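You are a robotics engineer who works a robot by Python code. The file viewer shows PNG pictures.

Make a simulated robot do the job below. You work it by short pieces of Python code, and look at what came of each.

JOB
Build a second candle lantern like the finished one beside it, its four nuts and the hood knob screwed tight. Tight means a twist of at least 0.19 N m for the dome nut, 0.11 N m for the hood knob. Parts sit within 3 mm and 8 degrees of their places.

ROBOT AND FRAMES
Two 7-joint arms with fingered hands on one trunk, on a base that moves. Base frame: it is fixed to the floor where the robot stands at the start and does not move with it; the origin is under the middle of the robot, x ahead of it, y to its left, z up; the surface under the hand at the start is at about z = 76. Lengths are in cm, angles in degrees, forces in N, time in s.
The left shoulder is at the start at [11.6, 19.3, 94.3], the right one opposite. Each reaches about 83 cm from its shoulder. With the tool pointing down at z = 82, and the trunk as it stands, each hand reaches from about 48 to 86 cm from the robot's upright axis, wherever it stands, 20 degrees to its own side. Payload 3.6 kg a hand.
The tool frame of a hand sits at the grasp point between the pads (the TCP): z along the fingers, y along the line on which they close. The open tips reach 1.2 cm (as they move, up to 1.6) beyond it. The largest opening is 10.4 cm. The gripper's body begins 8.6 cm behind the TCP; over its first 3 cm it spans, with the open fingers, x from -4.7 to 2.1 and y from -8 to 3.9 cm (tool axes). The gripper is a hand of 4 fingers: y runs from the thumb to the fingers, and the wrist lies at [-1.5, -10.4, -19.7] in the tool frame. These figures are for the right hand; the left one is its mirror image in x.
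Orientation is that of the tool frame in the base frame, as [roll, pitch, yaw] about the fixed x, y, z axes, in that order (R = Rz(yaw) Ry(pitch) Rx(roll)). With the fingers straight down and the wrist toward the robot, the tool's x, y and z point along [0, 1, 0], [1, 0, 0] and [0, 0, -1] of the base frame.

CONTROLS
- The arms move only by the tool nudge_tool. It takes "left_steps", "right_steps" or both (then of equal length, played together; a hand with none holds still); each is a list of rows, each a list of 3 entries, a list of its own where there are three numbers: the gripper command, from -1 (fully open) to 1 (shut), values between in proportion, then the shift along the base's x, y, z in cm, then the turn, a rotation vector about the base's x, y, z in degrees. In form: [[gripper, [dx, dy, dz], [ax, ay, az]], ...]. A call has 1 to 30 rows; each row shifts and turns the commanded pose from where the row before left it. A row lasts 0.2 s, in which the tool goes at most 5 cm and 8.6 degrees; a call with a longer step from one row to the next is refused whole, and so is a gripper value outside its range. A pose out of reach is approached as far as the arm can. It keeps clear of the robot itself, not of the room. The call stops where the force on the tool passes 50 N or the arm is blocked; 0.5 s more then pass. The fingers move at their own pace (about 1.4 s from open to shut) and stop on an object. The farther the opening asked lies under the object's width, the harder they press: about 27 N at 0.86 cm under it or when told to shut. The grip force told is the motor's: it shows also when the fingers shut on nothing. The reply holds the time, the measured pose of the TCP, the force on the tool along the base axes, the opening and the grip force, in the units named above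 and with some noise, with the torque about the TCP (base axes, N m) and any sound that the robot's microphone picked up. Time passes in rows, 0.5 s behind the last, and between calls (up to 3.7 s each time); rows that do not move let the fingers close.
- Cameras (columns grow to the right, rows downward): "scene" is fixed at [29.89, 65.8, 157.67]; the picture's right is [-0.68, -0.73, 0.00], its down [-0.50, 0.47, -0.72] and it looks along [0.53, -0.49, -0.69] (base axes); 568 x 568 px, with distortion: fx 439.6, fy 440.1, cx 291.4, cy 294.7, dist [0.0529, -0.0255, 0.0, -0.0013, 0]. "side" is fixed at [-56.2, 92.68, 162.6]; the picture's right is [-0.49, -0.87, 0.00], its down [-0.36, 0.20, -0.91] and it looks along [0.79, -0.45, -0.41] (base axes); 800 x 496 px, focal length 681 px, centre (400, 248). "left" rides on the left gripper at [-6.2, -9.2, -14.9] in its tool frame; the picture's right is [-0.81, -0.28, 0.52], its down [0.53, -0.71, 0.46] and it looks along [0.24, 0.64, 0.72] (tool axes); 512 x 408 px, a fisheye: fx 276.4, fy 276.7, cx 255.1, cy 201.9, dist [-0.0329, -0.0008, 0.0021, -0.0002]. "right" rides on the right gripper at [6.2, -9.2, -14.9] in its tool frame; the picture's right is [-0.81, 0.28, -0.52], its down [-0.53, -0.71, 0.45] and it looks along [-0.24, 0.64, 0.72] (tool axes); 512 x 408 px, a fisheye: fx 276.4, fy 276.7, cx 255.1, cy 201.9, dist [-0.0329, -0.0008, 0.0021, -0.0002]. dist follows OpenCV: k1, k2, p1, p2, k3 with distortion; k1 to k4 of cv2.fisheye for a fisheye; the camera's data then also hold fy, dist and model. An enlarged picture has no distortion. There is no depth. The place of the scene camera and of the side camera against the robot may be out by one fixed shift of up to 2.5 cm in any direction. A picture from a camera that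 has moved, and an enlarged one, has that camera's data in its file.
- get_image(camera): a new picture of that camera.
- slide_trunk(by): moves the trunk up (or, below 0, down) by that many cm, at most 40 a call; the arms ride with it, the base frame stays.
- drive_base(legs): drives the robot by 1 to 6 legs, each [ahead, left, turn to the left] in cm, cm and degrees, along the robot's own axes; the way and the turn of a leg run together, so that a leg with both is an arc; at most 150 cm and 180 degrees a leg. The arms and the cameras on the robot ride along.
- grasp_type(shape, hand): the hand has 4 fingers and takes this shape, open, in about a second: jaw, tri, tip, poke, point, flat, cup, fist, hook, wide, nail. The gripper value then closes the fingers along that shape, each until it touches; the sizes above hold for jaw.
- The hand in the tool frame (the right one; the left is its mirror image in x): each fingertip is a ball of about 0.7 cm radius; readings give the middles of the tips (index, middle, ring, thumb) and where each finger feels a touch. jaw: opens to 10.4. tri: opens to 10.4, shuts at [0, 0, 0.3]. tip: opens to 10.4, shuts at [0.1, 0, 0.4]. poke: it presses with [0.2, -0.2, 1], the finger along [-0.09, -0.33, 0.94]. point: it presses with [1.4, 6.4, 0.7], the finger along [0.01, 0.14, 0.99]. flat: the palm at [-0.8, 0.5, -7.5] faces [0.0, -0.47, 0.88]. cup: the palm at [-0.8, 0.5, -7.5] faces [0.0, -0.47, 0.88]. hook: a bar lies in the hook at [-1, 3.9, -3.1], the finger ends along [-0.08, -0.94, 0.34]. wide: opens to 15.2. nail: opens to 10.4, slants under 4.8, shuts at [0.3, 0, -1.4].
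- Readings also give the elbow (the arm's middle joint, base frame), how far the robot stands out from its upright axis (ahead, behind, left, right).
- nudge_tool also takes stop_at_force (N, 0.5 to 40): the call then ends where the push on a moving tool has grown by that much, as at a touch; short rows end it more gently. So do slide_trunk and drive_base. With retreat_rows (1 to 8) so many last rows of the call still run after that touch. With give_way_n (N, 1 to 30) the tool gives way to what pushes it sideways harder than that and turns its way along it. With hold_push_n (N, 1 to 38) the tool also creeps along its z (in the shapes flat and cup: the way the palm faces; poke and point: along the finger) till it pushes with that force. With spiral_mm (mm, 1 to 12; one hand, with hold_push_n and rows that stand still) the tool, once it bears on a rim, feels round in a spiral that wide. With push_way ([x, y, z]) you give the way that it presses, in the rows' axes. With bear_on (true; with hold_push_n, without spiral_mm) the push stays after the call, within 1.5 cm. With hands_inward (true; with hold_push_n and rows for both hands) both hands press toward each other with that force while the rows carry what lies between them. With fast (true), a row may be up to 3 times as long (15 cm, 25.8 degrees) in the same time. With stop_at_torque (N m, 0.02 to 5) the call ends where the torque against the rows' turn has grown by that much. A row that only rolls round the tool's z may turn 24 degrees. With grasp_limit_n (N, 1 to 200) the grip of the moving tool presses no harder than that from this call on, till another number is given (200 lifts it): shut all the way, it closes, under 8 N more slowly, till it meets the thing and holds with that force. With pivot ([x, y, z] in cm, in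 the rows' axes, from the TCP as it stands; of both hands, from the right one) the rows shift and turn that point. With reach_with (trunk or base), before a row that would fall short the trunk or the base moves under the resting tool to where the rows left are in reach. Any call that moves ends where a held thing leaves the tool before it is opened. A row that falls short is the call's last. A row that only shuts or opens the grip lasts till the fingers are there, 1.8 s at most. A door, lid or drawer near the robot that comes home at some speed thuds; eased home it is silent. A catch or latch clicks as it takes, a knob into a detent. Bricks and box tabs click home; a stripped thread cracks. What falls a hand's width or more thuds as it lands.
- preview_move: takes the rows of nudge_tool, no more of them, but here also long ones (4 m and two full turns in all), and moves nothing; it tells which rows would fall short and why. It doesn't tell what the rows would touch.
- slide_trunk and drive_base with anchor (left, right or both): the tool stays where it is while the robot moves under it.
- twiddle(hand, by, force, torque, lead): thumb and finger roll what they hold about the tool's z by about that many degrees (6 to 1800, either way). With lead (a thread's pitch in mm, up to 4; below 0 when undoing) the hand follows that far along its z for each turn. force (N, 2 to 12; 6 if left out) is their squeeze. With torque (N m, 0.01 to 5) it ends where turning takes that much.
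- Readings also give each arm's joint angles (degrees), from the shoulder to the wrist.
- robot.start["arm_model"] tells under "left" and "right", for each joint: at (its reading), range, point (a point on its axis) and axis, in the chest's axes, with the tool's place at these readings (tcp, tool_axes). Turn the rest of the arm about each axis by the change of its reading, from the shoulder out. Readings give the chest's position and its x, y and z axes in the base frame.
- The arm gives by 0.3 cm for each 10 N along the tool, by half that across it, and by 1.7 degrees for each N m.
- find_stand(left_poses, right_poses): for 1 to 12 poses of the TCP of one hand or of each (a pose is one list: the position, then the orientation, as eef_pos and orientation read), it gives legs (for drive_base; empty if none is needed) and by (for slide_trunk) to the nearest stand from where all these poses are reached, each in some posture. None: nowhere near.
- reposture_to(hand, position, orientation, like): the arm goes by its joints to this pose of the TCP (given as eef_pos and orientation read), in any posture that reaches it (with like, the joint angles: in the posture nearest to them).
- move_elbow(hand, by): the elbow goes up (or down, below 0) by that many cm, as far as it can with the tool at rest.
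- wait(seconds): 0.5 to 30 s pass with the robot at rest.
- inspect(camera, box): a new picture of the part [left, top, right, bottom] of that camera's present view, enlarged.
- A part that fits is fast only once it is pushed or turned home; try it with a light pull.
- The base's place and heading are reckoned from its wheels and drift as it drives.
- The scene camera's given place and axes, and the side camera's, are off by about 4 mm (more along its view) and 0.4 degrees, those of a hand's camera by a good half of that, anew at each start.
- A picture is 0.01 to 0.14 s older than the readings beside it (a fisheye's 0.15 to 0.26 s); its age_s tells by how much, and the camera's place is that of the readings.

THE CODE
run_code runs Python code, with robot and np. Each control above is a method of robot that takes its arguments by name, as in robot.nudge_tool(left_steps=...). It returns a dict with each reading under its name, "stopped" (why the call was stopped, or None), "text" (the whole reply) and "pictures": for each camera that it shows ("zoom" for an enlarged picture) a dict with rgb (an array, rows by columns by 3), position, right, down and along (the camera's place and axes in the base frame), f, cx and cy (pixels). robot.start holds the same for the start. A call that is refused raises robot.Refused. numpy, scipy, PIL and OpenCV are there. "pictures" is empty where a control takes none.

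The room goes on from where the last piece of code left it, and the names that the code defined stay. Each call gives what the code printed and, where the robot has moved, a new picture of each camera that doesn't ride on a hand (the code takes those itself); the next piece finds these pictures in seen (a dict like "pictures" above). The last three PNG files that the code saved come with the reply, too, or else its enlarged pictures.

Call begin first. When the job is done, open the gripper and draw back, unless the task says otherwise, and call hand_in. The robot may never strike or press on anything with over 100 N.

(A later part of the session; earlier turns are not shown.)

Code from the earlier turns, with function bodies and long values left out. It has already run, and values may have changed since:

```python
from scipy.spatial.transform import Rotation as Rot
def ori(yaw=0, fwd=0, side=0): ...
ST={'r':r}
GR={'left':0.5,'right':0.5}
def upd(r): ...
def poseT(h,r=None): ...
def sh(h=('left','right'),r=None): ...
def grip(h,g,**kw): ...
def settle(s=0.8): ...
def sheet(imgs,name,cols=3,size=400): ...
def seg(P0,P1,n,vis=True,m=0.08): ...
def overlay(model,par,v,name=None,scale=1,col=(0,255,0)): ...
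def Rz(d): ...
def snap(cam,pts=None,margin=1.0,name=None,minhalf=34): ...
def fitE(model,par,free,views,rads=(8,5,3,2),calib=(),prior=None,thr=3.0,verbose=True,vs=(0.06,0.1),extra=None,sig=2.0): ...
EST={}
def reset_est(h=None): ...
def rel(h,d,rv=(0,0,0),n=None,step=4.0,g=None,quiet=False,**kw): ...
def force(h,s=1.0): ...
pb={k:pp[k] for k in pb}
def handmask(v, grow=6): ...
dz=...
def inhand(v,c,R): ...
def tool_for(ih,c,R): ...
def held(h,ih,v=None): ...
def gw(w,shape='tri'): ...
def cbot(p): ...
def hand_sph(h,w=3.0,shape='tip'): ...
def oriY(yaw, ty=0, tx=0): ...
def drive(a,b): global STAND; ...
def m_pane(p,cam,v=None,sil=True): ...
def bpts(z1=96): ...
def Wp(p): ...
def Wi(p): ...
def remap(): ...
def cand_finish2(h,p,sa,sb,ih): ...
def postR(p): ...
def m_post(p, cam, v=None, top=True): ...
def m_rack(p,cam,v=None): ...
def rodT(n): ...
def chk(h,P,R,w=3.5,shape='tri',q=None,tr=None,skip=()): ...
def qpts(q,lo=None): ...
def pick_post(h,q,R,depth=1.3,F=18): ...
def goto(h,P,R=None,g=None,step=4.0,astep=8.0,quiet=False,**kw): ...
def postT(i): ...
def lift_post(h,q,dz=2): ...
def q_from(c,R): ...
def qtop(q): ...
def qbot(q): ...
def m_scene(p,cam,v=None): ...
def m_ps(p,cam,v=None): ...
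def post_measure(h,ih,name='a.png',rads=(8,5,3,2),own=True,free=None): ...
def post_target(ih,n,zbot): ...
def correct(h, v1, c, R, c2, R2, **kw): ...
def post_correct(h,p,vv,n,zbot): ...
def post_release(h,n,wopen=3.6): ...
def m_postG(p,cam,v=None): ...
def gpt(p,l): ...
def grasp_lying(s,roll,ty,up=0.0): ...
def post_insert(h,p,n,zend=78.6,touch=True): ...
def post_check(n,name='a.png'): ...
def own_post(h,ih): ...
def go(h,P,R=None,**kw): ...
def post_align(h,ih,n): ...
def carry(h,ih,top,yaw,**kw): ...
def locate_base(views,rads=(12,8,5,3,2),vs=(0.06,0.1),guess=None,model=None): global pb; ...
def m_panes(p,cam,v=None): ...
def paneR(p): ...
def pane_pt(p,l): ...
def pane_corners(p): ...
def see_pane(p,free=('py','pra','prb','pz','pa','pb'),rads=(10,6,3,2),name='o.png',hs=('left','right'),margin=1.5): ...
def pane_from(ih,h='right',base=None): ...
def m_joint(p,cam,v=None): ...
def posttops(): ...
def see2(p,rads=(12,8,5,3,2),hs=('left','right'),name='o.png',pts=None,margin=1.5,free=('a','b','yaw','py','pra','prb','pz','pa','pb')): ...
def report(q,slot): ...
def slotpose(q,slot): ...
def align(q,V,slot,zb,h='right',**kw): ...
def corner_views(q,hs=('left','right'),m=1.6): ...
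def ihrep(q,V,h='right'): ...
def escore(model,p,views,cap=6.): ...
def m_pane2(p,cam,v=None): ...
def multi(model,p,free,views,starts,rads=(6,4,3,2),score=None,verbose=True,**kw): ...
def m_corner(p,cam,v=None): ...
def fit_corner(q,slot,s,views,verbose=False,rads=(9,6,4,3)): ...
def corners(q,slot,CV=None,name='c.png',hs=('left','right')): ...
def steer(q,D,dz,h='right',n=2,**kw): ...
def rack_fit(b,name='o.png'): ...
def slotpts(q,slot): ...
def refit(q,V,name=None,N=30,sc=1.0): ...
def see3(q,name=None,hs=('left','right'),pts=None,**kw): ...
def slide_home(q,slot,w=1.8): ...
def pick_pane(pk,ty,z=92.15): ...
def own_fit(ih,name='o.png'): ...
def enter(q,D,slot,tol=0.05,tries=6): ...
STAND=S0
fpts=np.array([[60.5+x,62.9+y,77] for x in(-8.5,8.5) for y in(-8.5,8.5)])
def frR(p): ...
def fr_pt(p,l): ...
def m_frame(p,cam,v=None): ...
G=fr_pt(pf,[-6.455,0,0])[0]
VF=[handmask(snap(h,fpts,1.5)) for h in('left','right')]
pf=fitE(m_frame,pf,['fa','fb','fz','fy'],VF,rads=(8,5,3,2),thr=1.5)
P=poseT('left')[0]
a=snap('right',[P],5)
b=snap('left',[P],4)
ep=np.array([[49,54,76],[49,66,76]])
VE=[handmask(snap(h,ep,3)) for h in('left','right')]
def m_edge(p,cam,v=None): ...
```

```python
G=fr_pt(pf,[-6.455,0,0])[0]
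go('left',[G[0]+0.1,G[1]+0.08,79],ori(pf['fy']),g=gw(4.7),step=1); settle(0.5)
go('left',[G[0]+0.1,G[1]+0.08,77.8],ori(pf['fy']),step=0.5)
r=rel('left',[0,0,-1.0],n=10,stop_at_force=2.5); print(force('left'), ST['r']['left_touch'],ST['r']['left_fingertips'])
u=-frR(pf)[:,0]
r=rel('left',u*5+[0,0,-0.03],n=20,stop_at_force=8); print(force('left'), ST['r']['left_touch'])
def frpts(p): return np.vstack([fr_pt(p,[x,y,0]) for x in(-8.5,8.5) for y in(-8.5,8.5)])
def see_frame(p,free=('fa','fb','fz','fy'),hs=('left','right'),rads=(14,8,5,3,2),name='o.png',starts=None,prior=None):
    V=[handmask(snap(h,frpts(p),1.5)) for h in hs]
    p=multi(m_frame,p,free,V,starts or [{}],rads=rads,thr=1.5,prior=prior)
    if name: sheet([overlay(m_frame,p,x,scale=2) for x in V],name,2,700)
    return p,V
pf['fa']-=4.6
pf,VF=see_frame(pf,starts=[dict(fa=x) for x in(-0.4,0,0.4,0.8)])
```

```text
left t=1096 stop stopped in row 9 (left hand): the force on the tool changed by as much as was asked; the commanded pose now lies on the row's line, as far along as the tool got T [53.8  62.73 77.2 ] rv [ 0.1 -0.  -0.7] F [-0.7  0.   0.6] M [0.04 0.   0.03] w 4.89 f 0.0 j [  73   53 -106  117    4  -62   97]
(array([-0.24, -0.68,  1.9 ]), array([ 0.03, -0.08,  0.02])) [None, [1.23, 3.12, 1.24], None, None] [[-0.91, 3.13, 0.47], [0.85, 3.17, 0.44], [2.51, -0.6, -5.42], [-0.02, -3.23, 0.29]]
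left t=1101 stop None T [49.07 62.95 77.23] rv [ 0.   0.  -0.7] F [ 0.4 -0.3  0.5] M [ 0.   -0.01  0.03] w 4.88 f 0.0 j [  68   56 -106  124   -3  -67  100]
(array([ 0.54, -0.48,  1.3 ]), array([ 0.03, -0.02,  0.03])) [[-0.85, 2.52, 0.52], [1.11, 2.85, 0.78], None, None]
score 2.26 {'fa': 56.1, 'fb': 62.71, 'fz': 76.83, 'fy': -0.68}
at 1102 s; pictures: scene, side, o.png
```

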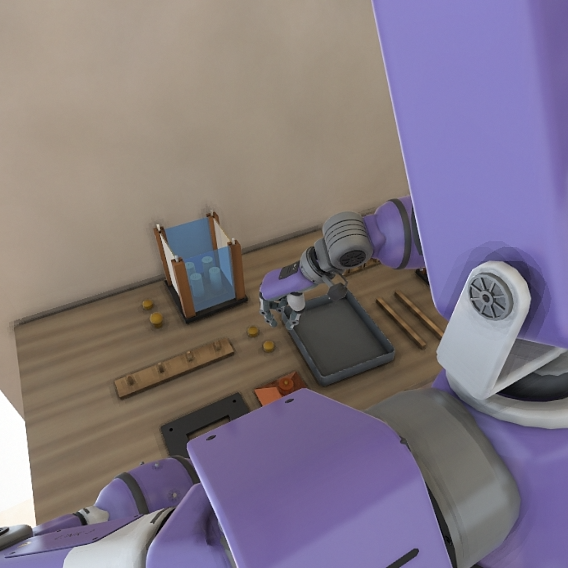

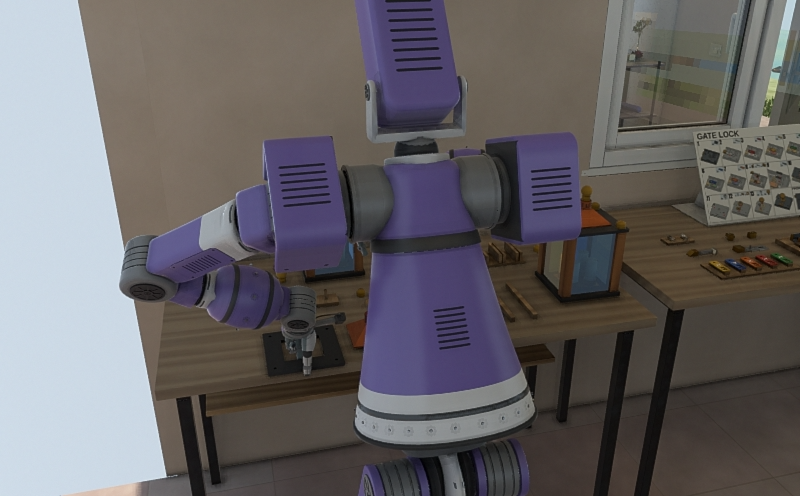

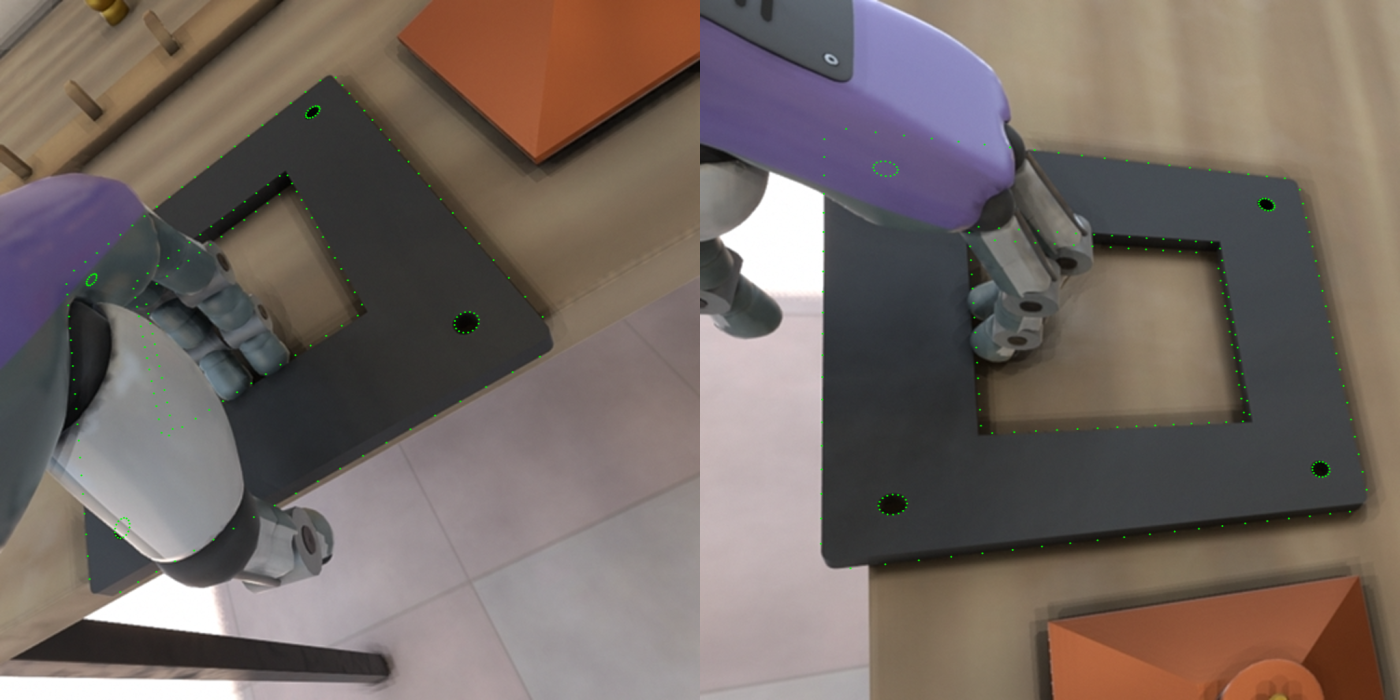

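```python
r=rel('left',u*4.8+[0,0,0.02],n=24,stop_at_force=6); print(force('left'), ST['r']['left_touch'],ST['r']['left_fingertips'])
pf['fa']-=4.8
pf,VF=see_frame(pf,('fa','fb','fz','fy','fra','frb'),starts=[dict(fa=x) for x in(-0.3,0,0.3)])
```

```text
left t=1107 stop None T [44.35 63.01 77.1 ] rv [ 0.   0.  -0.7] F [ 0.1  1.2 -0.9] M [-0.01 -0.03  0.02] w 4.88 f 0.0 j [  64   58 -109  129  -10  -72  103]
(array([ 1.71, -1.42,  0.2 ]), array([ 0.01,  0.01, -0.04])) [[-0.84, 2.43, 0.44], [0.83, 2.49, 0.36], None, None] [[-0.83, 3.23, 0.38], [0.87, 3.12, 0.44], [2.51, -0.6, -5.42], [-0.02, -3.23, 0.29]]
score 2.32 {'fa': 51.38, 'fb': 62.81, 'fz': 76.74, 'fy': -0.46, 'fra': 0.3, 'frb': -0.11}
at 1108 s; pictures: scene, side, o.png
```

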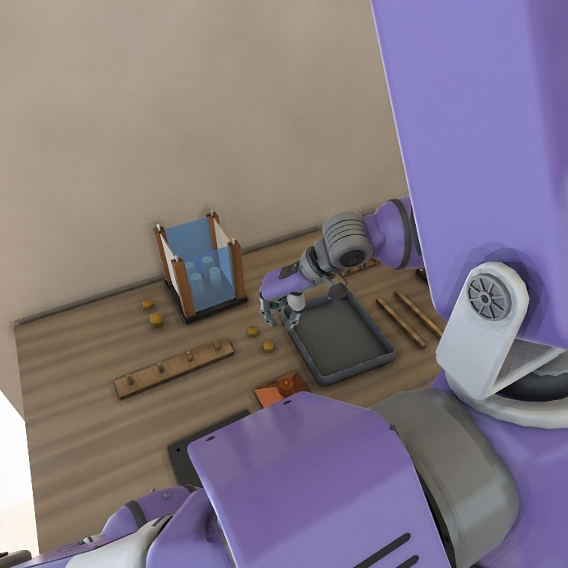

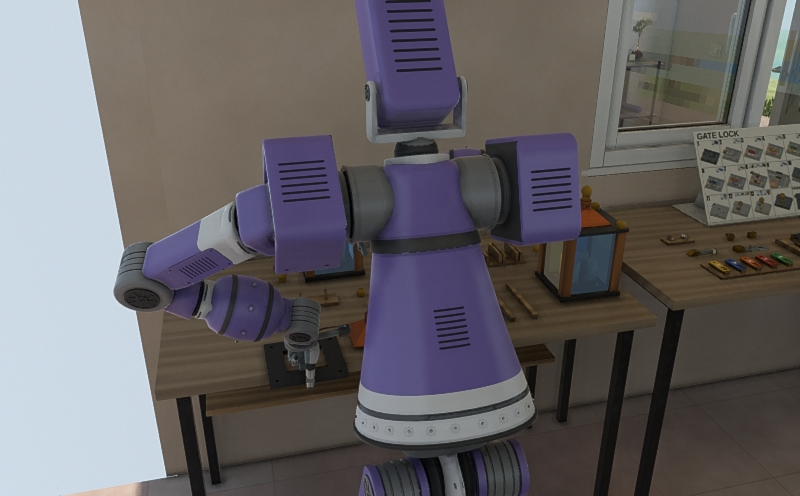

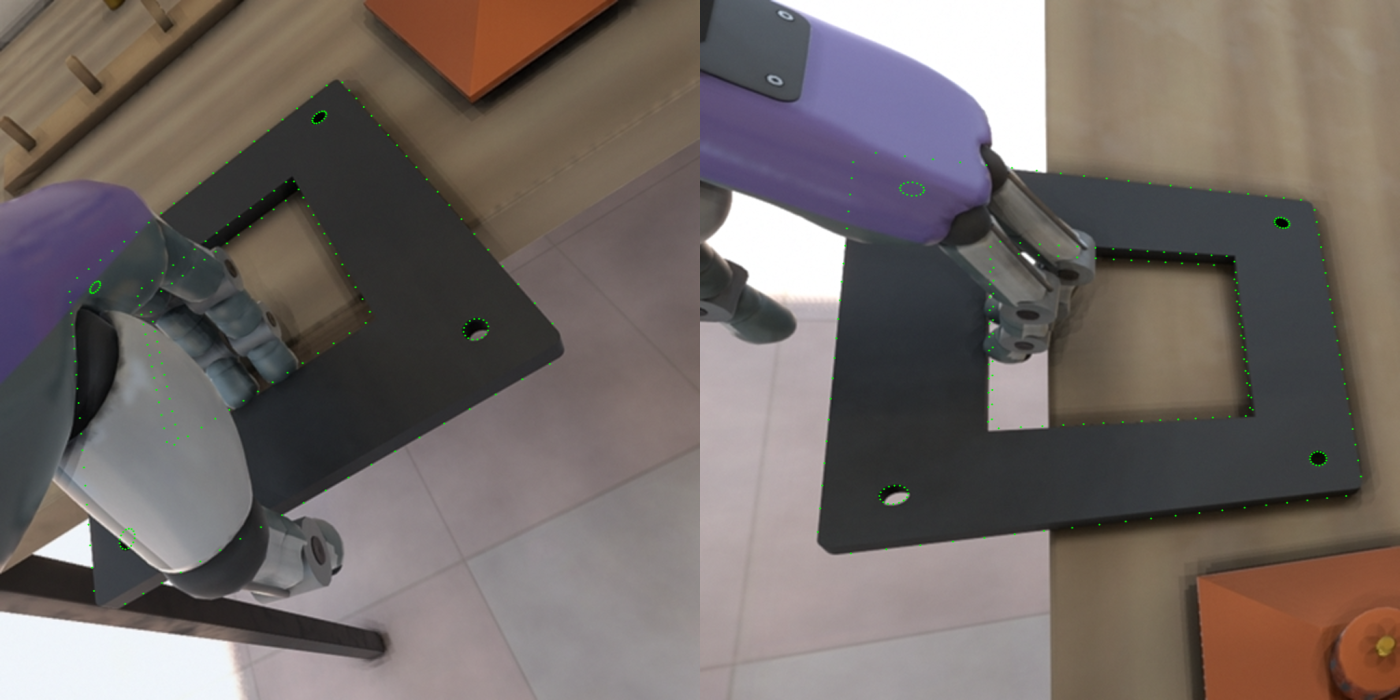

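```python
rel('left',u*0.35,n=3,quiet=True); rel('left',-u*0.15,n=2,quiet=True); settle(0.5); print(ST['r']['left_touch'])
dz=76.72-EST['left'][0][2]; print(dz)
r=rel('left',[0,0,dz],n=5,stop_at_force=2.5); print(force('left'), ST['r']['left_touch'])
if not r['stopped']:
    r=rel('left',-u*0.3,n=3,g=gw(4.15),grasp_limit_n=6); settle(0.5); print(ST['r']['left_touch'],ST['r']['left_gripper_width'])
pf['fa']-=0.35
pf,VF=see_frame(pf,('fa','fb','fz','fy','fra','frb'),starts=[dict(fa=x) for x in(-0.3,0,0.3)])
```

```text
Traceback (most recent call last):
  File "code163", line 2, in <module>
    rel('left',u*0.35,n=3,quiet=True); rel('left',-u*0.15,n=2,quiet=True); settle(0.5); print(ST['r']['left_touch'])
                                                                                              ~~~~~~~^^^^^^^^^^^^^^
KeyError: 'left_touch'
at 1111 s; pictures: scene, side
```

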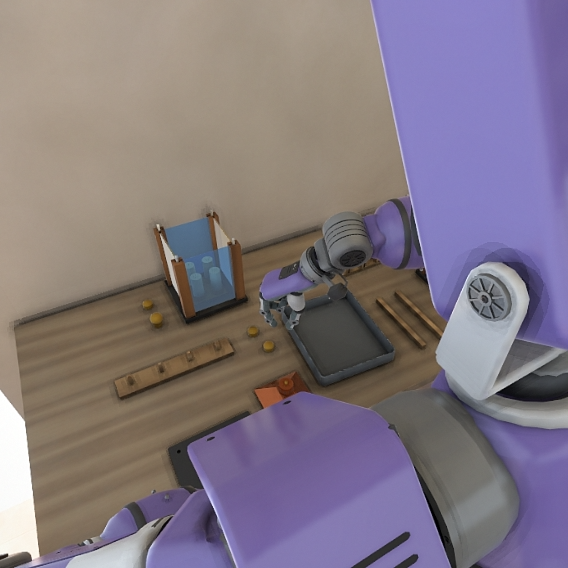

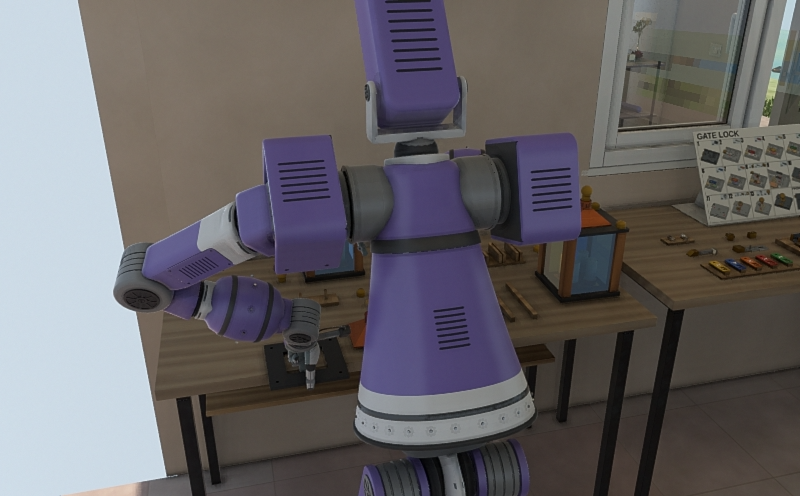

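```python
def touch(h): return ST['r'].get(h+'_touch')
dz=76.72-EST['left'][0][2]; print(dz)
r=rel('left',[0,0,dz],n=5,stop_at_force=2.5); print(force('left'), touch('left'))
if not r['stopped']:
    r=rel('left',-u*0.3,n=3,g=gw(4.15),grasp_limit_n=6); settle(0.5); print(touch('left'),ST['r']['left_gripper_width'])
pf['fa']-=0.35
pf,VF=see_frame(pf,('fa','fb','fz','fy','fra','frb'),starts=[dict(fa=x) for x in(-0.3,0,0.3)])
```

```text
-0.46125000000002103
left t=1112 stop None T [44.02 62.96 76.77] rv [ 0.1  0.1 -0.8] F [-0.5 -0.6  0.9] M [ 0.03  0.02 -0.04] w 4.95 f 0.1 j [  63   58 -109  129  -11  -72  104]
(array([ 0.22, -0.05, -0.3 ]), array([ 0.01, -0.04, -0.01])) None
left t=1114 stop None T [44.4  63.14 76.76] rv [ 0.   0.  -0.8] F [-0.3  0.7 -0.2] M [-0.01 -0.02 -0.01] w 4.42 f 0.1 j [  63   58 -109  128  -11  -71  103]
None 4.48
score 2.41 {'fa': 51.01, 'fb': 62.83, 'fz': 76.8, 'fy': -0.47, 'fra': 0.15, 'frb': -0.12}
at 1114 s; pictures: scene, side, o.png
```

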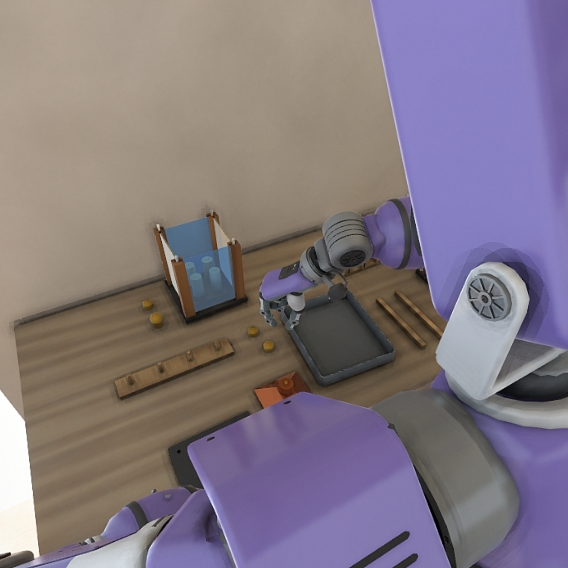

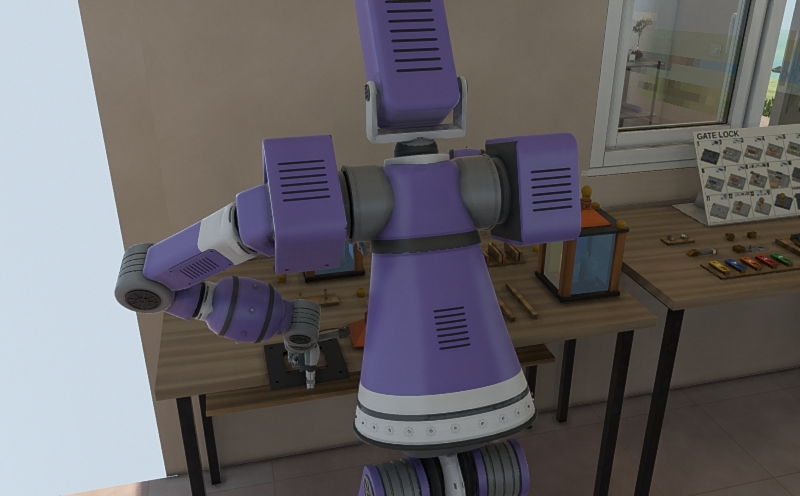

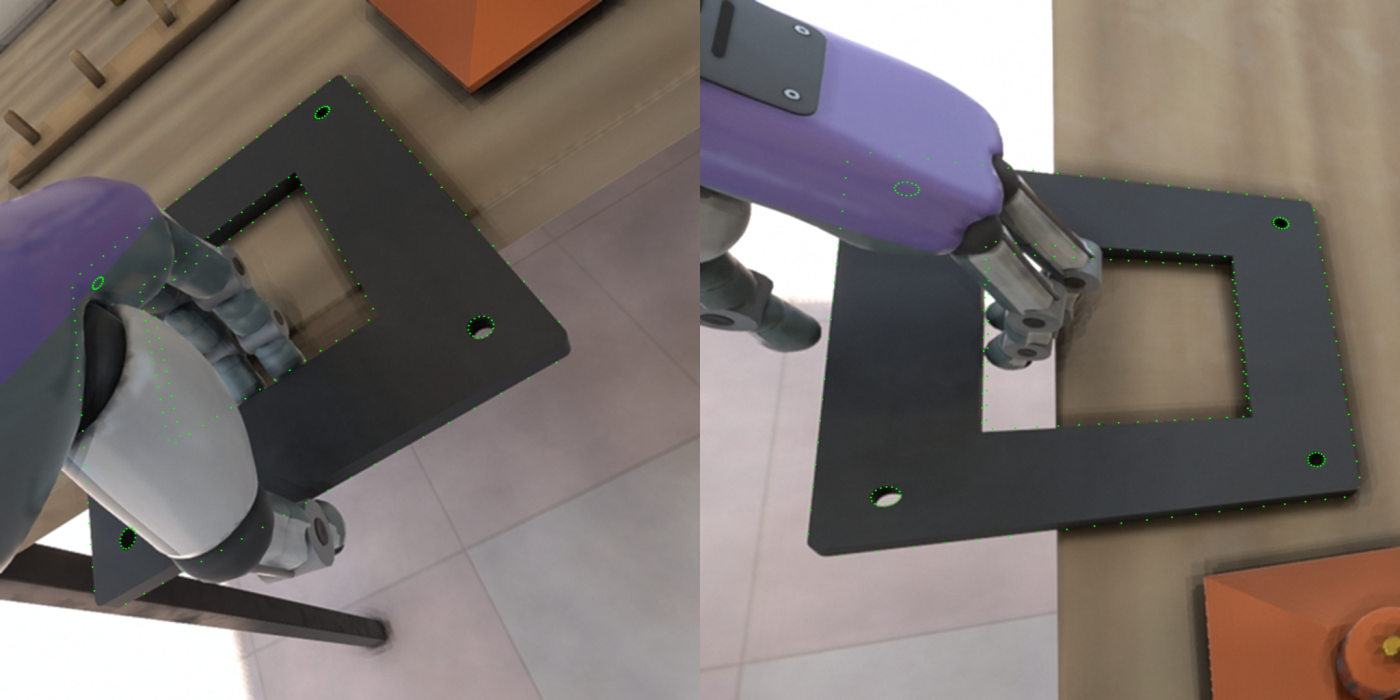

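```python
rel('left',[0.15,-0.15,-0.12],n=2,quiet=True)
grip('left',1,grasp_limit_n=8); settle(0.6); sh('left'); print(ST['r']['left_fingertips'],touch('left'),force('left'))
grip('left',1,grasp_limit_n=20); settle(0.6); sh('left'); print(ST['r']['left_fingertips'],touch('left'),force('left'))
FR6=('fa','fb','fz','fy','fra','frb')
pf,VF=see_frame(pf,FR6)
```

```text
left t=1117 stop None T [44.54 62.83 76.66] rv [ 0.1 -0.  -0.8] F [-0.7  0.6 -0.2] M [ 0.03 -0.03  0.02] w 3.59 f 7.8 j [  63   57 -109  128  -10  -72  103]
[[-0.89, 2.5, 0.43], [0.89, 2.59, 0.32], [2.51, -0.64, -6.14], [0.01, -2.66, 0.27]] [[-0.9, 1.96, 0.41], [0.76, 1.89, 0.44], None, [-0.01, -2.12, 0.26]] (array([-0.13,  0.48, -0.5 ]), array([ 0.01, -0.01,  0.  ]))
left t=1119 stop None T [44.51 62.84 76.66] rv [ 0.1 -0.  -0.8] F [-0.7  0.   1.3] M [ 0.01 -0.01  0.02] w 3.21 f 19.7 j [  63   57 -109  128  -10  -72  103]
[[-0.83, 2.39, 0.42], [0.79, 2.47, 0.35], [2.49, -0.42, -6.44], [0.0, -2.54, 0.37]] [[-0.87, 1.94, 0.35], [0.78, 2.05, 0.39], None, [-0.03, -1.97, 0.21]] (array([-1.13,  1.16,  0.9 ]), array([-0.02, -0.01,  0.04]))
score 2.32 {'fa': 50.95, 'fb': 62.78, 'fz': 76.83, 'fy': -0.51, 'fra': 0.14, 'frb': -0.12}
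at 1120 s; pictures: scene, side, o.png
```

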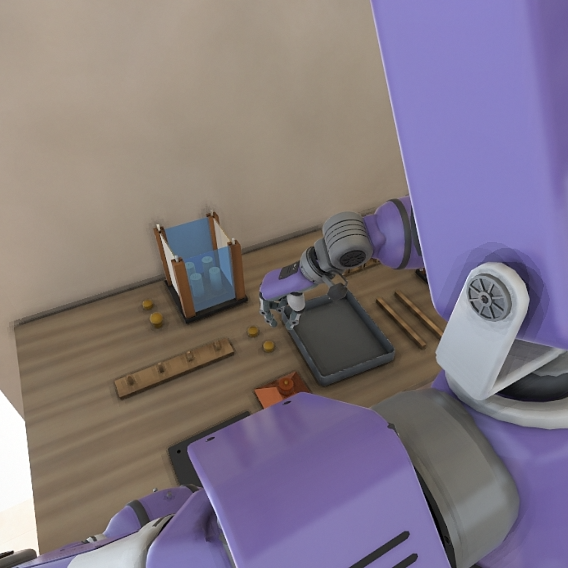

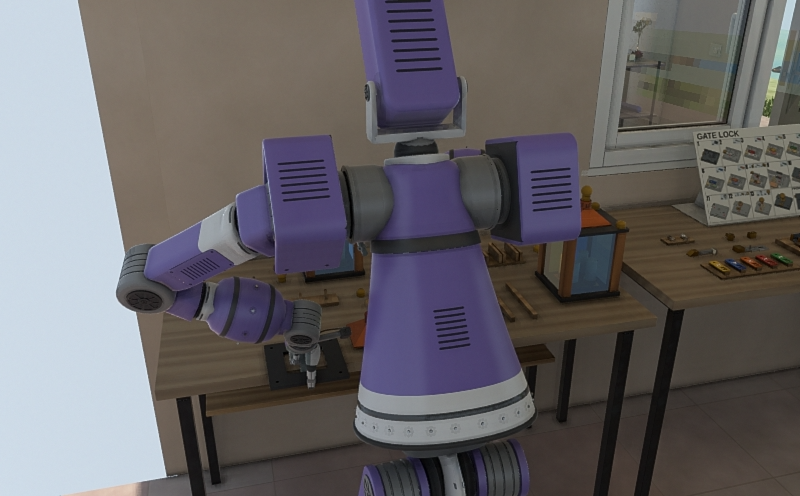

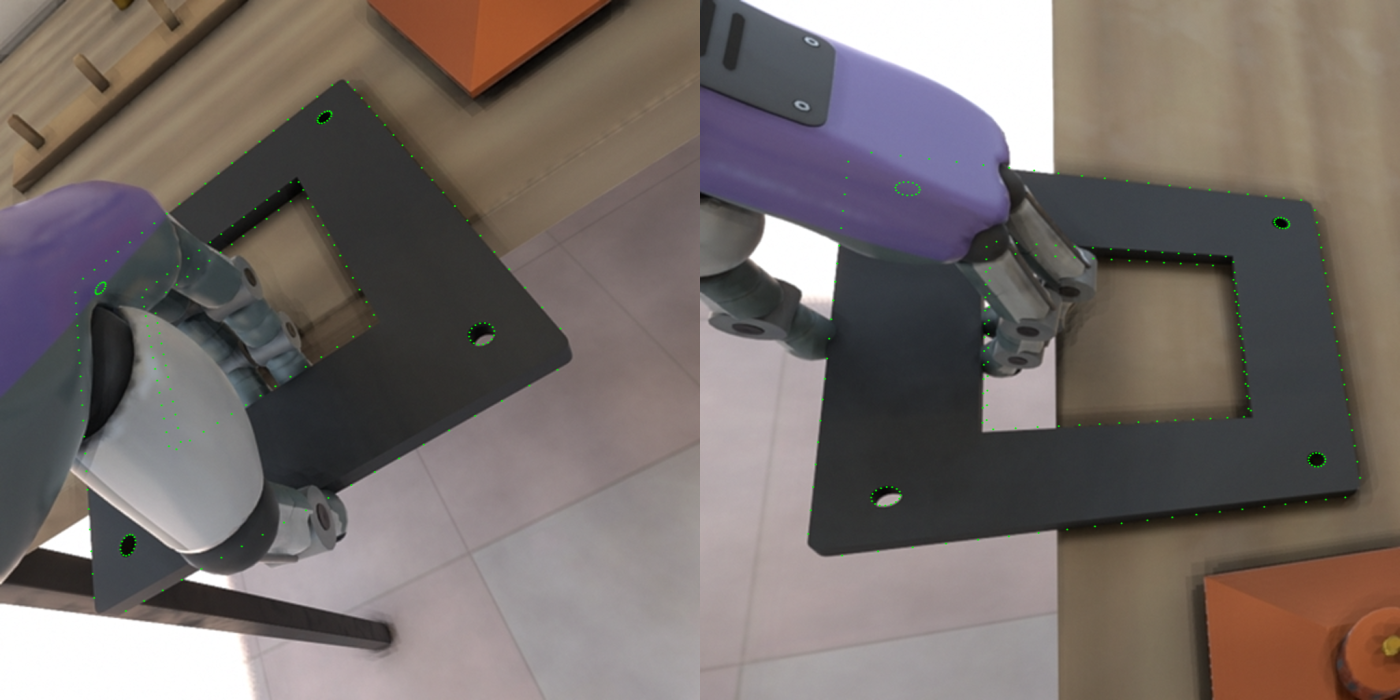

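```python
own=VF[0]; ihf=inhand(own,[pf['fa'],pf['fb'],pf['fz']],frR(pf))
def frame_from(ih,h='left'):
    c,R=held(h,ih); yaw=np.degrees(np.arctan2(R[1,0],R[0,0])); rv=np.degrees(Rot.from_matrix(Rz(-yaw)@R).as_rotvec())
    return dict(pf,fa=c[0],fb=c[1],fz=c[2],fy=yaw+rv[2],fra=rv[0],frb=rv[1])
rel('left',[0,0,1.2],n=6,quiet=True); rel('left',[7,0,0.3],n=14,quiet=True); rel('left',[0,0,1.5],n=5); print(force('left'),touch('left'))
p=frame_from(ihf); p['frb']+=0
SF=[dict(frb=x,fz=-0.113*x) for x in(0,1.5,3,5,7)]
p,VF=see_frame(p,FR6,starts=SF)
for i in range(3):
    settle(8); p,VF=see_frame(p,FR6,name=None,rads=(8,5,3,2)); print(touch('left'))
```

```text
left t=1126 stop None T [51.4  62.84 79.47] rv [ 0.3  0.3 -0.9] F [-0.7 -0.3 -4.1] M [-0.    0.3   0.02] w 3.14 f 20.6 j [  73   56 -105  125    4  -67   96]
(array([-0.1 , -0.03, -3.4 ]), array([-0.01,  0.25,  0.  ])) [[-0.89, 2.1, 0.4], [0.89, 2.05, 0.37], None, [-0.09, -1.94, 0.32]]
score 2.17 {'fa': 58.0, 'fb': 62.86, 'fz': 78.93, 'fy': 0.11, 'fra': -1.48, 'frb': 5.56}
score 2.15 {'fa': 57.95, 'fb': 62.79, 'fz': 79.01, 'fy': -0.56, 'fra': -0.78, 'frb': 5.07}
[[-0.84, 2.02, 0.38], [0.85, 2.03, 0.44], None, [-0.03, -2.02, 0.25]]
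score 2.14 {'fa': 57.92, 'fb': 62.85, 'fz': 79.08, 'fy': -0.12, 'fra': 0.88, 'frb': 4.56}
[[-0.92, 1.97, 0.42], [0.96, 2.0, 0.3], None, [-0.09, -2.04, 0.26]]
score 2.11 {'fa': 57.93, 'fb': 62.78, 'fz': 79.06, 'fy': -0.52, 'fra': 0.38, 'frb': 4.7}
[[-0.88, 2.02, 0.35], [0.77, 2.03, 0.33], None, [-0.01, -2.0, 0.36]]
at 1151 s; pictures: scene, side, o.png
```

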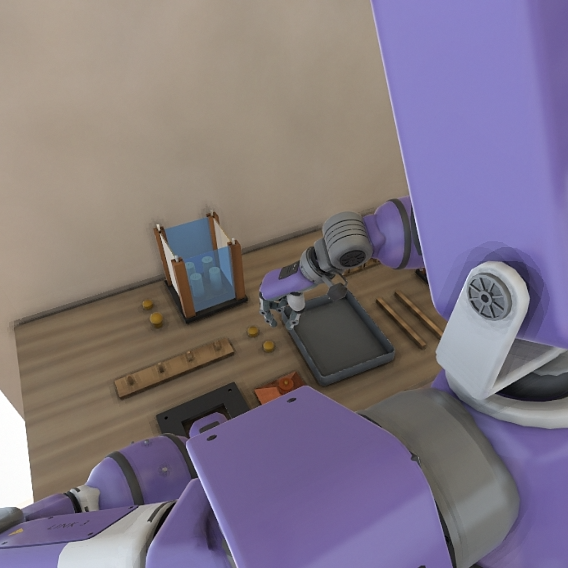

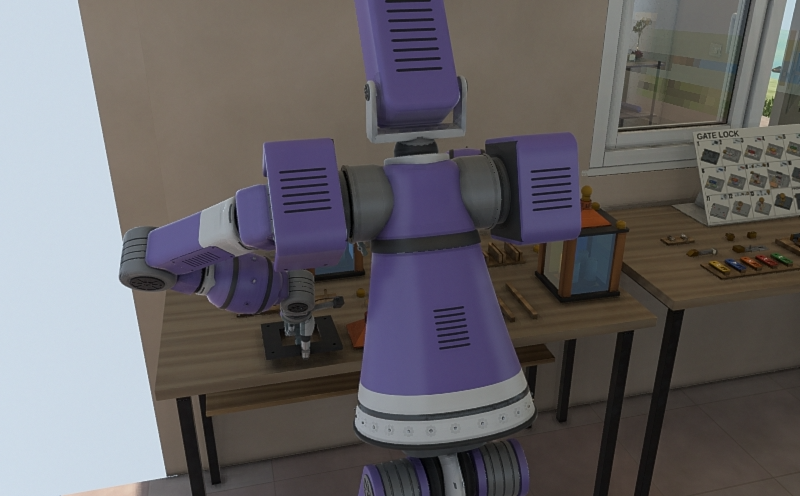

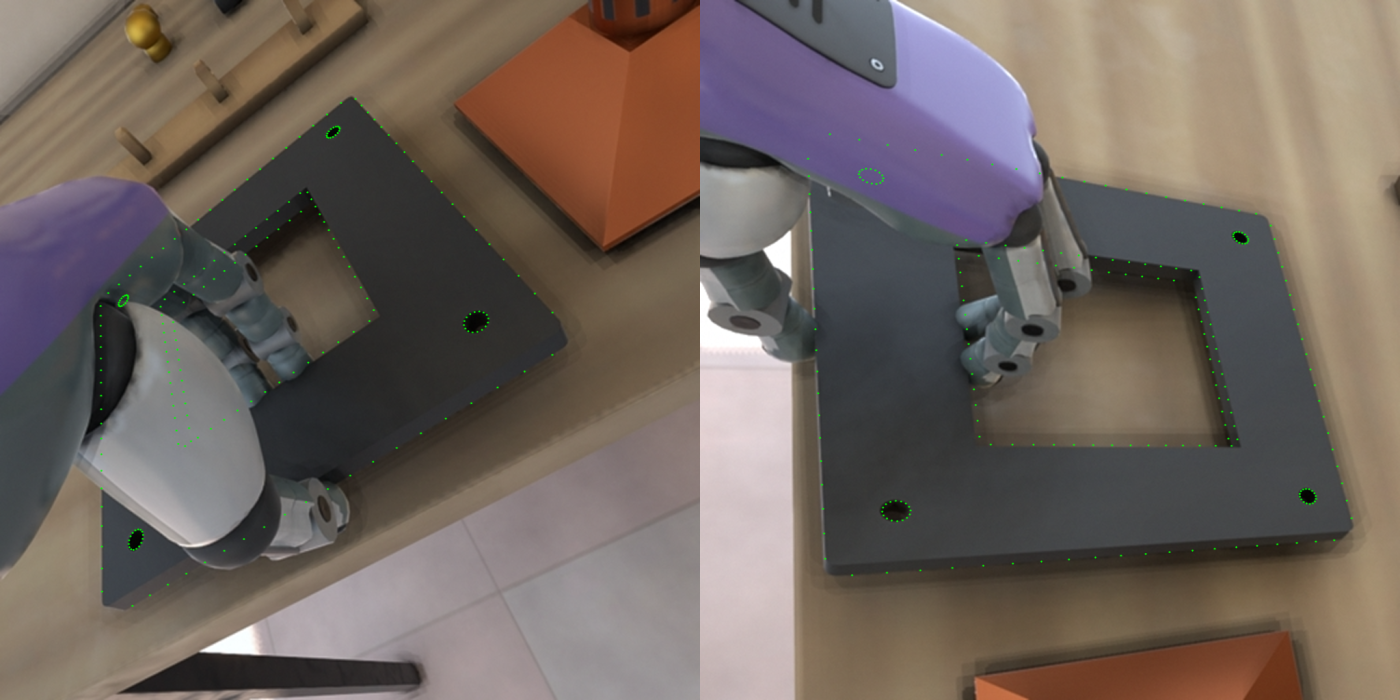

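```python
grip('left',1,grasp_limit_n=26); settle(1.0); sh('left'); print(touch('left'))
p,VF=see_frame(p,FR6,name=None,rads=(8,5,3,2),starts=[{},dict(fra=1),dict(fra=-1)])
ihf=inhand(VF[0],[p['fa'],p['fb'],p['fz']],frR(p))
P,R=tool_for(ihf,[59,62.8,81],Rz(0)); go('left',P,R,step=0.5,astep=1.2); settle(1.5); sh('left')
p=frame_from(ihf)
for i in range(4):
    p,VF=see_frame(p,FR6,name='o.png',rads=(8,5,3,2),starts=[{},dict(fra=1),dict(fra=-1)]); settle(0.5+0.07*i)
print(touch('left'))
```

```text
left t=1153 stop None T [51.39 62.85 79.45] rv [ 0.3  0.4 -0.9] F [ 0.5  0.4 -4.4] M [0.01 0.25 0.01] w 3.11 f 25.3 j [  73   56 -105  125    4  -67   96]
[[-0.84, 2.08, 0.45], [0.9, 2.06, 0.31], None, [-0.03, -1.92, 0.28]]
score 2.11 {'fa': 57.97, 'fb': 62.86, 'fz': 79.03, 'fy': -0.03, 'fra': -0.36, 'frb': 4.89}
left t=1155 stop None T [52.47 62.87 80.89] rv [ 1.2 -4.5 -0.8] F [ 0.3 -0.5 -4.5] M [0.02 0.28 0.02] w 3.09 f 26.3 j [  72   56 -104  127   -2  -70   98]
score 2.26 {'fa': 59.02, 'fb': 62.84, 'fz': 81.02, 'fy': -0.09, 'fra': 0.55, 'frb': 0.09}
score 2.25 {'fa': 59.02, 'fb': 62.84, 'fz': 81.02, 'fy': -0.08, 'fra': 0.53, 'frb': 0.08}
score 2.23 {'fa': 59.02, 'fb': 62.84, 'fz': 81.03, 'fy': -0.09, 'fra': 0.54, 'frb': 0.09}
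score 2.21 {'fa': 59.02, 'fb': 62.84, 'fz': 81.03, 'fy': -0.08, 'fra': 0.54, 'frb': 0.1}
[[-0.87, 2.01, 0.35], [0.9, 1.97, 0.25], None, [0.18, -1.95, 0.31]]
at 1158 s; pictures: scene, side, o.png
```

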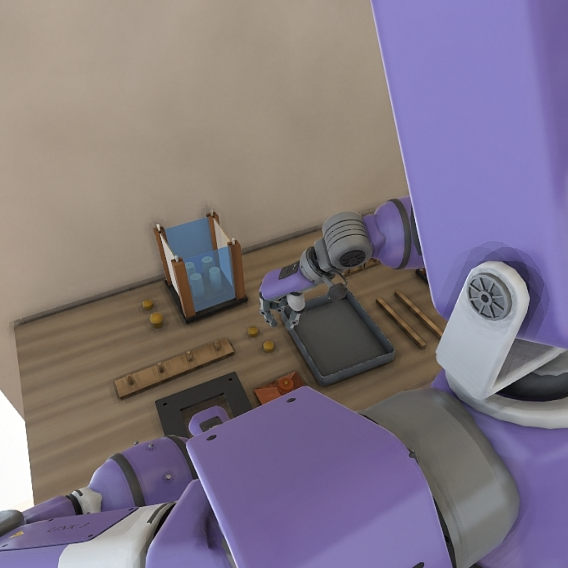

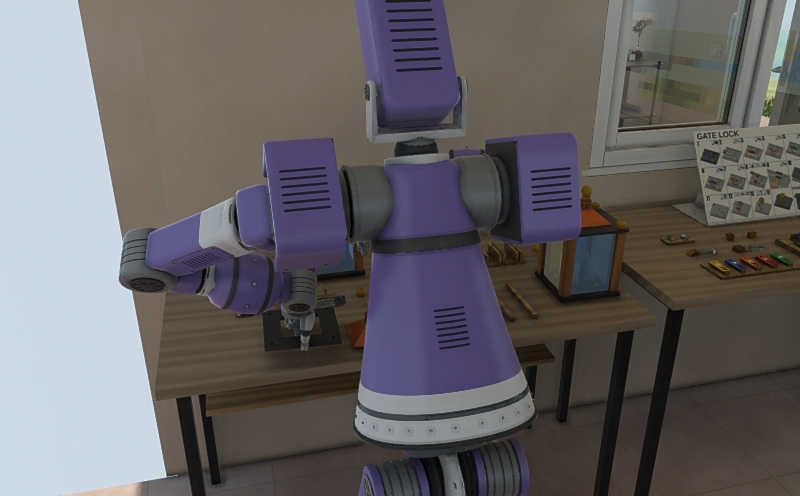

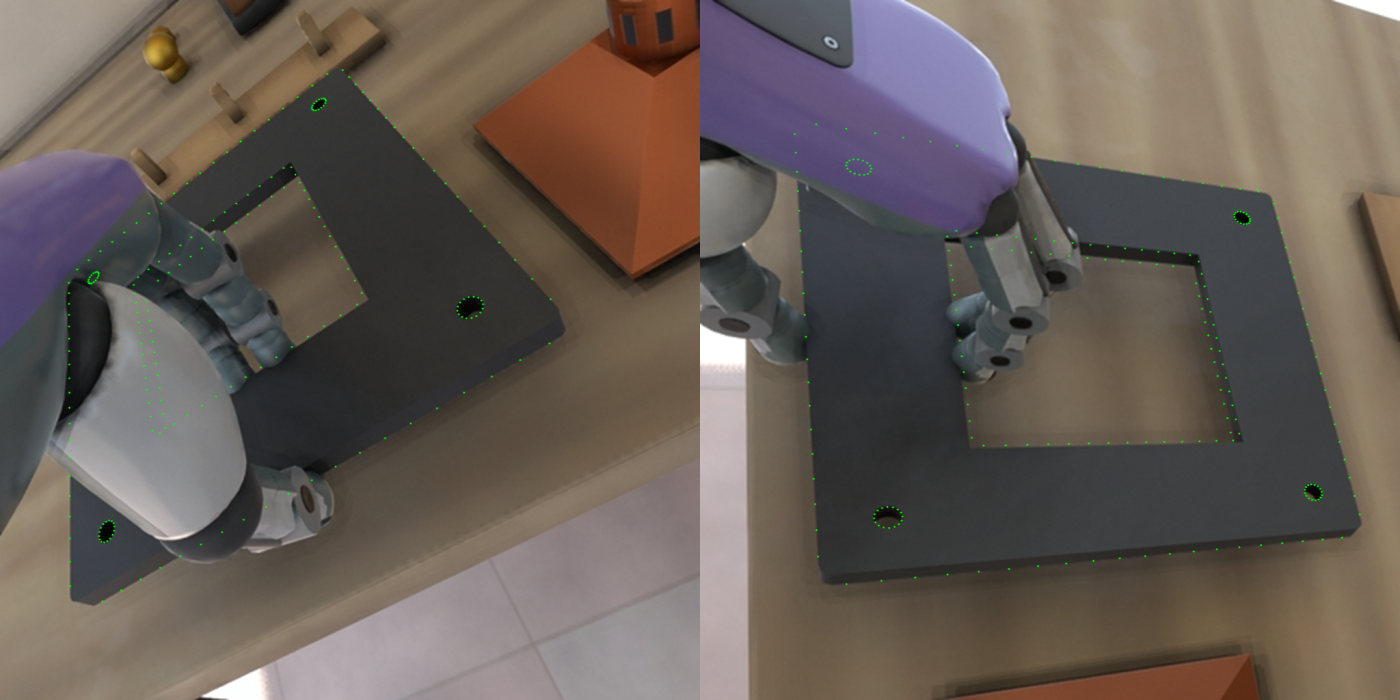

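```python
ihf=inhand(VF[0],[p['fa'],p['fb'],p['fz']],frR(p)); pf=p
S0=STAND
Ph,Rh=tool_for(ihf,[97.8,49.1,99],Rz(0)); Pl,_=tool_for(ihf,[97.8,49.1,95.3],Rz(0))
for st in [S0,(25,40),(30,36),(33,36),(36,36),(39,36)]:
    STAND=st
    print(np.round(st[:2],1),chk('left',Ph,Rh,4,'tri',q=[100,30,-100,80,40,-70,80])[:2],chk('left',Pl,Rh,4,'tri',q=[100,30,-100,80,40,-70,80])[:2],'obs',chk('right',[94,26,104],ori(50,0,12),2,'tip')[:2])
STAND=S0
print(ST['r']['text'])
```

```text
[15.  46.5] (1.03, [103, -8, -87, 11, 65, -43, 28]) (1.52, [101, -6, -102, 15, 74, -39, 34]) obs (6.92, [102, 19, -67, 19, 109, -55, -58])
[25 40] (0.0, [105, 26, -95, 76, 50, -58, 63]) (0.0, [102, 25, -97, 74, 47, -55, 65]) obs (0.01, [101, 22, -69, 32, 109, -64, -47])
[30 36] (0.0, [106, 38, -96, 94, 47, -61, 68]) (0.01, [102, 37, -98, 92, 43, -58, 71]) obs (0.0, [98, 34, -73, 64, 103, -55, -26])
[33 36] (0.0, [106, 42, -97, 102, 45, -64, 72]) (0.0, [102, 41, -99, 100, 40, -61, 75]) obs (0.0, [97, 39, -75, 76, 100, -52, -19])
[36 36] (0.01, [106, 45, -97, 110, 42, -67, 76]) (0.0, [102, 44, -99, 107, 38, -64, 79]) obs (0.0, [97, 44, -76, 86, 98, -50, -13])
[39 36] (0.0, [106, 47, -98, 117, 41, -70, 80]) (0.0, [102, 46, -100, 115, 35, -68, 82]) obs (0.01, [97, 49, -77, 95, 95, -48, -8])
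time_s: 1157.8
left_eef_pos: [66.54, 47.73, 80.89]
left_orientation: [175.5, -1.2, 74.7]
left_contact_force: [0.1, 0.1, -4.5]
left_mean force: [-0.02, -0.35, -4.15]
left_moment: [0.08, 0.25, -0.01]
left_gripper_width: 3.05
left_finger_force: 26.2
left_shape: tri
left_fingertips: [[-1.02, 2.36, 0.45], [0.94, 2.45, 0.41], [2.49, -0.42, -6.44], [0.2, -2.49, 0.31]]
left_touch: [[-0.87, 2.01, 0.35], [0.9, 1.97, 0.25], -, [0.18, -1.95, 0.31]]
left_joint angles: [72.0, 56.4, -104.3, 126.6, -1.7, -70.2, 97.6]
left_elbow: [56.64, 78.01, 111.65]
right_eef_pos: [71.24, 27.94, 96.06]
right_orientation: [179.9, 0.1, 125.2]
right_contact_force: [1.1, 0.4, -0.1]
right_mean force: [-0.15, -0.13, -0.06]
right_moment: [-0.04, 0.03, -0.02]
right_gripper_width: 1.44
right_finger_force: 0.0
right_shape: tip
right_fingertips: [[0.2, 1.49, 0.43], [-0.82, -0.43, -4.73], [-2.55, -0.73, -5.64], [-0.03, -1.59, 0.3]]
right_joint angles: [92.7, 38.6, -85.3, 111.0, 59.3, -55.0, 26.8]
right_elbow: [45.45, -1.65, 116.73]
trunk travel left (down, up): [-47.3, 6.4]
robot x, y, heading: [26.2, 41.21, -14.9]
stands out: [52.7, 26.0, 50.4, 42.7]
chest position: [28.93, 40.21, 125.34]
chest axes: [[0.9068, -0.2436, -0.344], [0.2594, 0.9658, -0.0001], [0.3322, -0.0892, 0.939]]
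at 1158 s; pictures: none, as the robot has not moved
```

```python
go('right',[62,38,102],ori(50,0,8))
carry('left',ihf,[58,62.8,87.5],0,step=0.8,astep=2)
drive(33,36); sh('left'); print(touch('left'))
p=frame_from(ihf); print({k:round(float(p[k]),2) for k in FR6})
p,VF=see_frame(p,FR6,starts=[{},dict(fra=1.5),dict(fra=-1.5),dict(frb=2,fz=-0.2)])
```

```text
drive None [32.67 36.15 -0.6 ]
left t=1164 stop None T [69.41 52.25 87.22] rv [ 0.8 -4.5 -0.8] F [ 1.  -1.4 -4.7] M [-0.01  0.28  0.01] w 3.06 f 25.7 j [  77   61 -102  138    6  -76   94]
[[-0.97, 2.0, 0.44], [0.89, 1.99, 0.28], None, [-0.07, -2.03, 0.35]]
{'fa': 75.96, 'fb': 52.28, 'fz': 87.28, 'fy': -0.11, 'fra': 0.22, 'frb': 0.17}
score 2.55 {'fa': 75.95, 'fb': 52.22, 'fz': 87.34, 'fy': -0.53, 'fra': -0.57, 'frb': 0.59}
at 1164 s; pictures: scene, side, o.png
```

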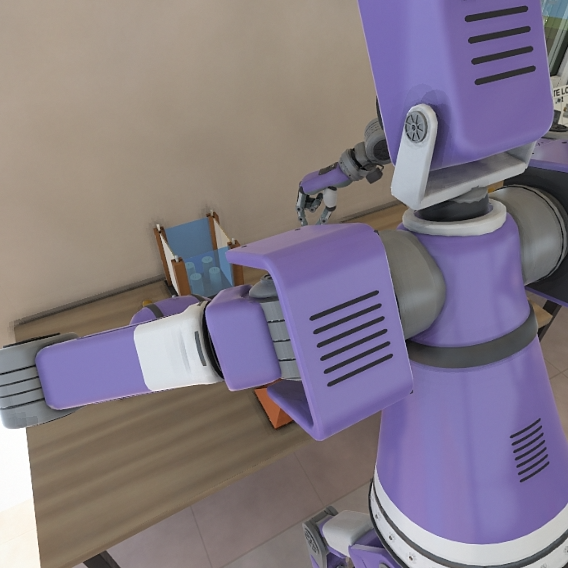

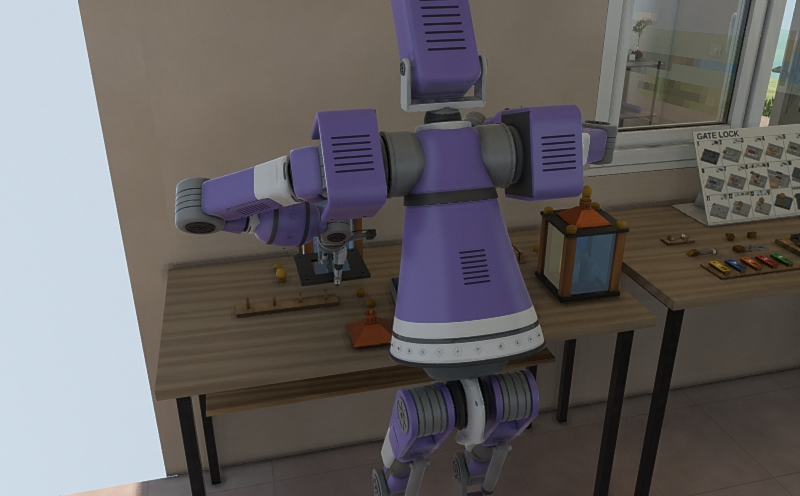

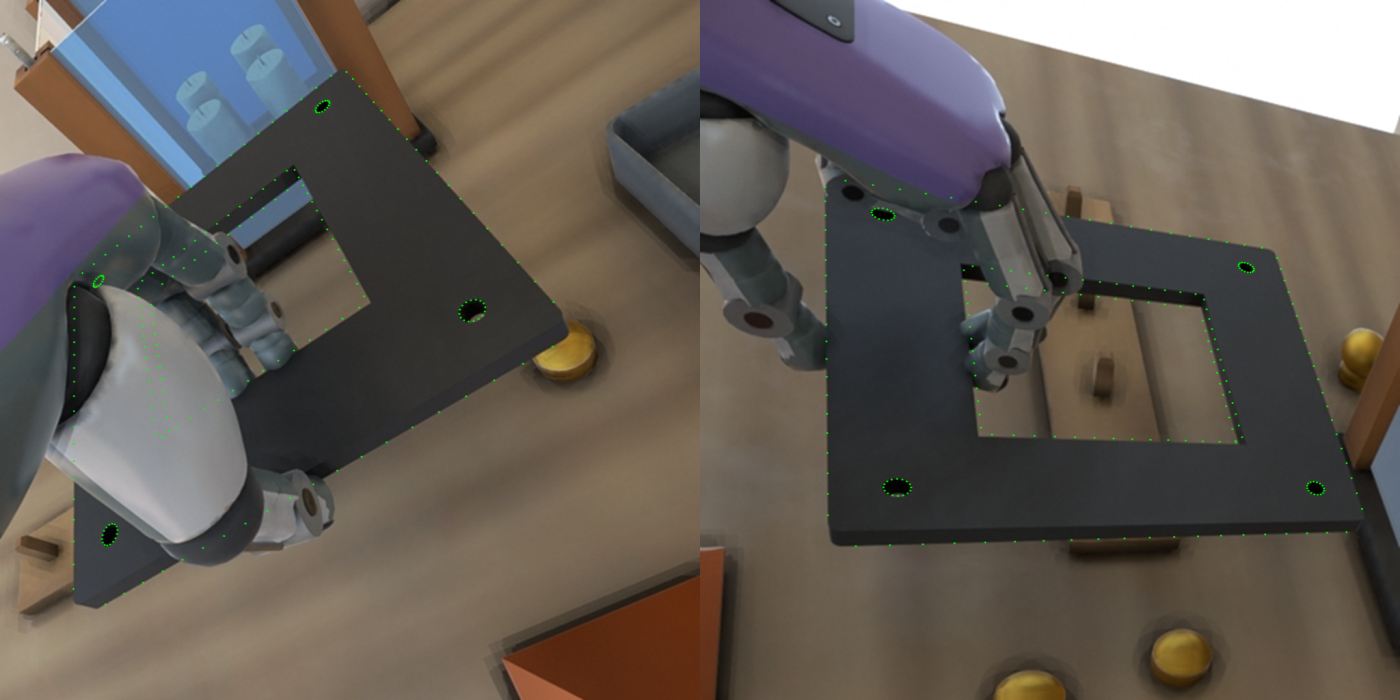

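```python
ihf=inhand(VF[0],[p['fa'],p['fb'],p['fz']],frR(p)); pf=p
go('right',[94,26,104],ori(50,0,12)); settle()
V=[handmask(snap('right',bpts(),1.5))]
sheet(locate_base(V,rads=(25,16,12,8,5,3,2)),'o.png',1,700)
for top in ([78.3,52,88],[78.3,52,94],[78.5,52,99.3],[85,50,99.5],[pb['a'],pb['b'],99]):
    P,R=tool_for(ihf,top,Rz(0)); print(top,chk('left',P,R,4,'tri'))
```

```text
a=97.831(0.08) b=48.877(0.08) yaw=-0.048(0.11) | n,med [(480, 0.41)]
[78.3, 52, 88] (0.0, [80, 59, -100, 135, 9, -77, 92], [(12.2, 'rodFL', 30), (15.2, 'rodFR', 30), (25.8, 'rodBL', 30)])
[78.3, 52, 94] (0.0, [86, 61, -95, 142, 20, -82, 89], [(12.3, 'rodFL', 30), (15.2, 'rodFR', 30), (25.8, 'rodBL', 30)])
[78.5, 52, 99.3] (1.46, [94, 61, -88, 142, 36, -85, 83], [(13.6, 'rodFL', 30), (16.0, 'rodFR', 25), (26.4, 'rodBL', 30)])
[85, 50, 99.5] (0.0, [96, 54, -89, 132, 35, -82, 82], [(8.9, 'rodFL', 29), (9.9, 'rodFR', 25), (20.4, 'rodBL', 30)])
[np.float64(97.83120174347184), np.float64(48.87730914220084), 99] (0.0, [100, 42, -89, 102, 42, -68, 69], [(5.0, 'rodFL', 28), (5.0, 'rodFR', 24), (9.7, 'rodBL', 30)])
at 1167 s; pictures: scene, side, o.png
```

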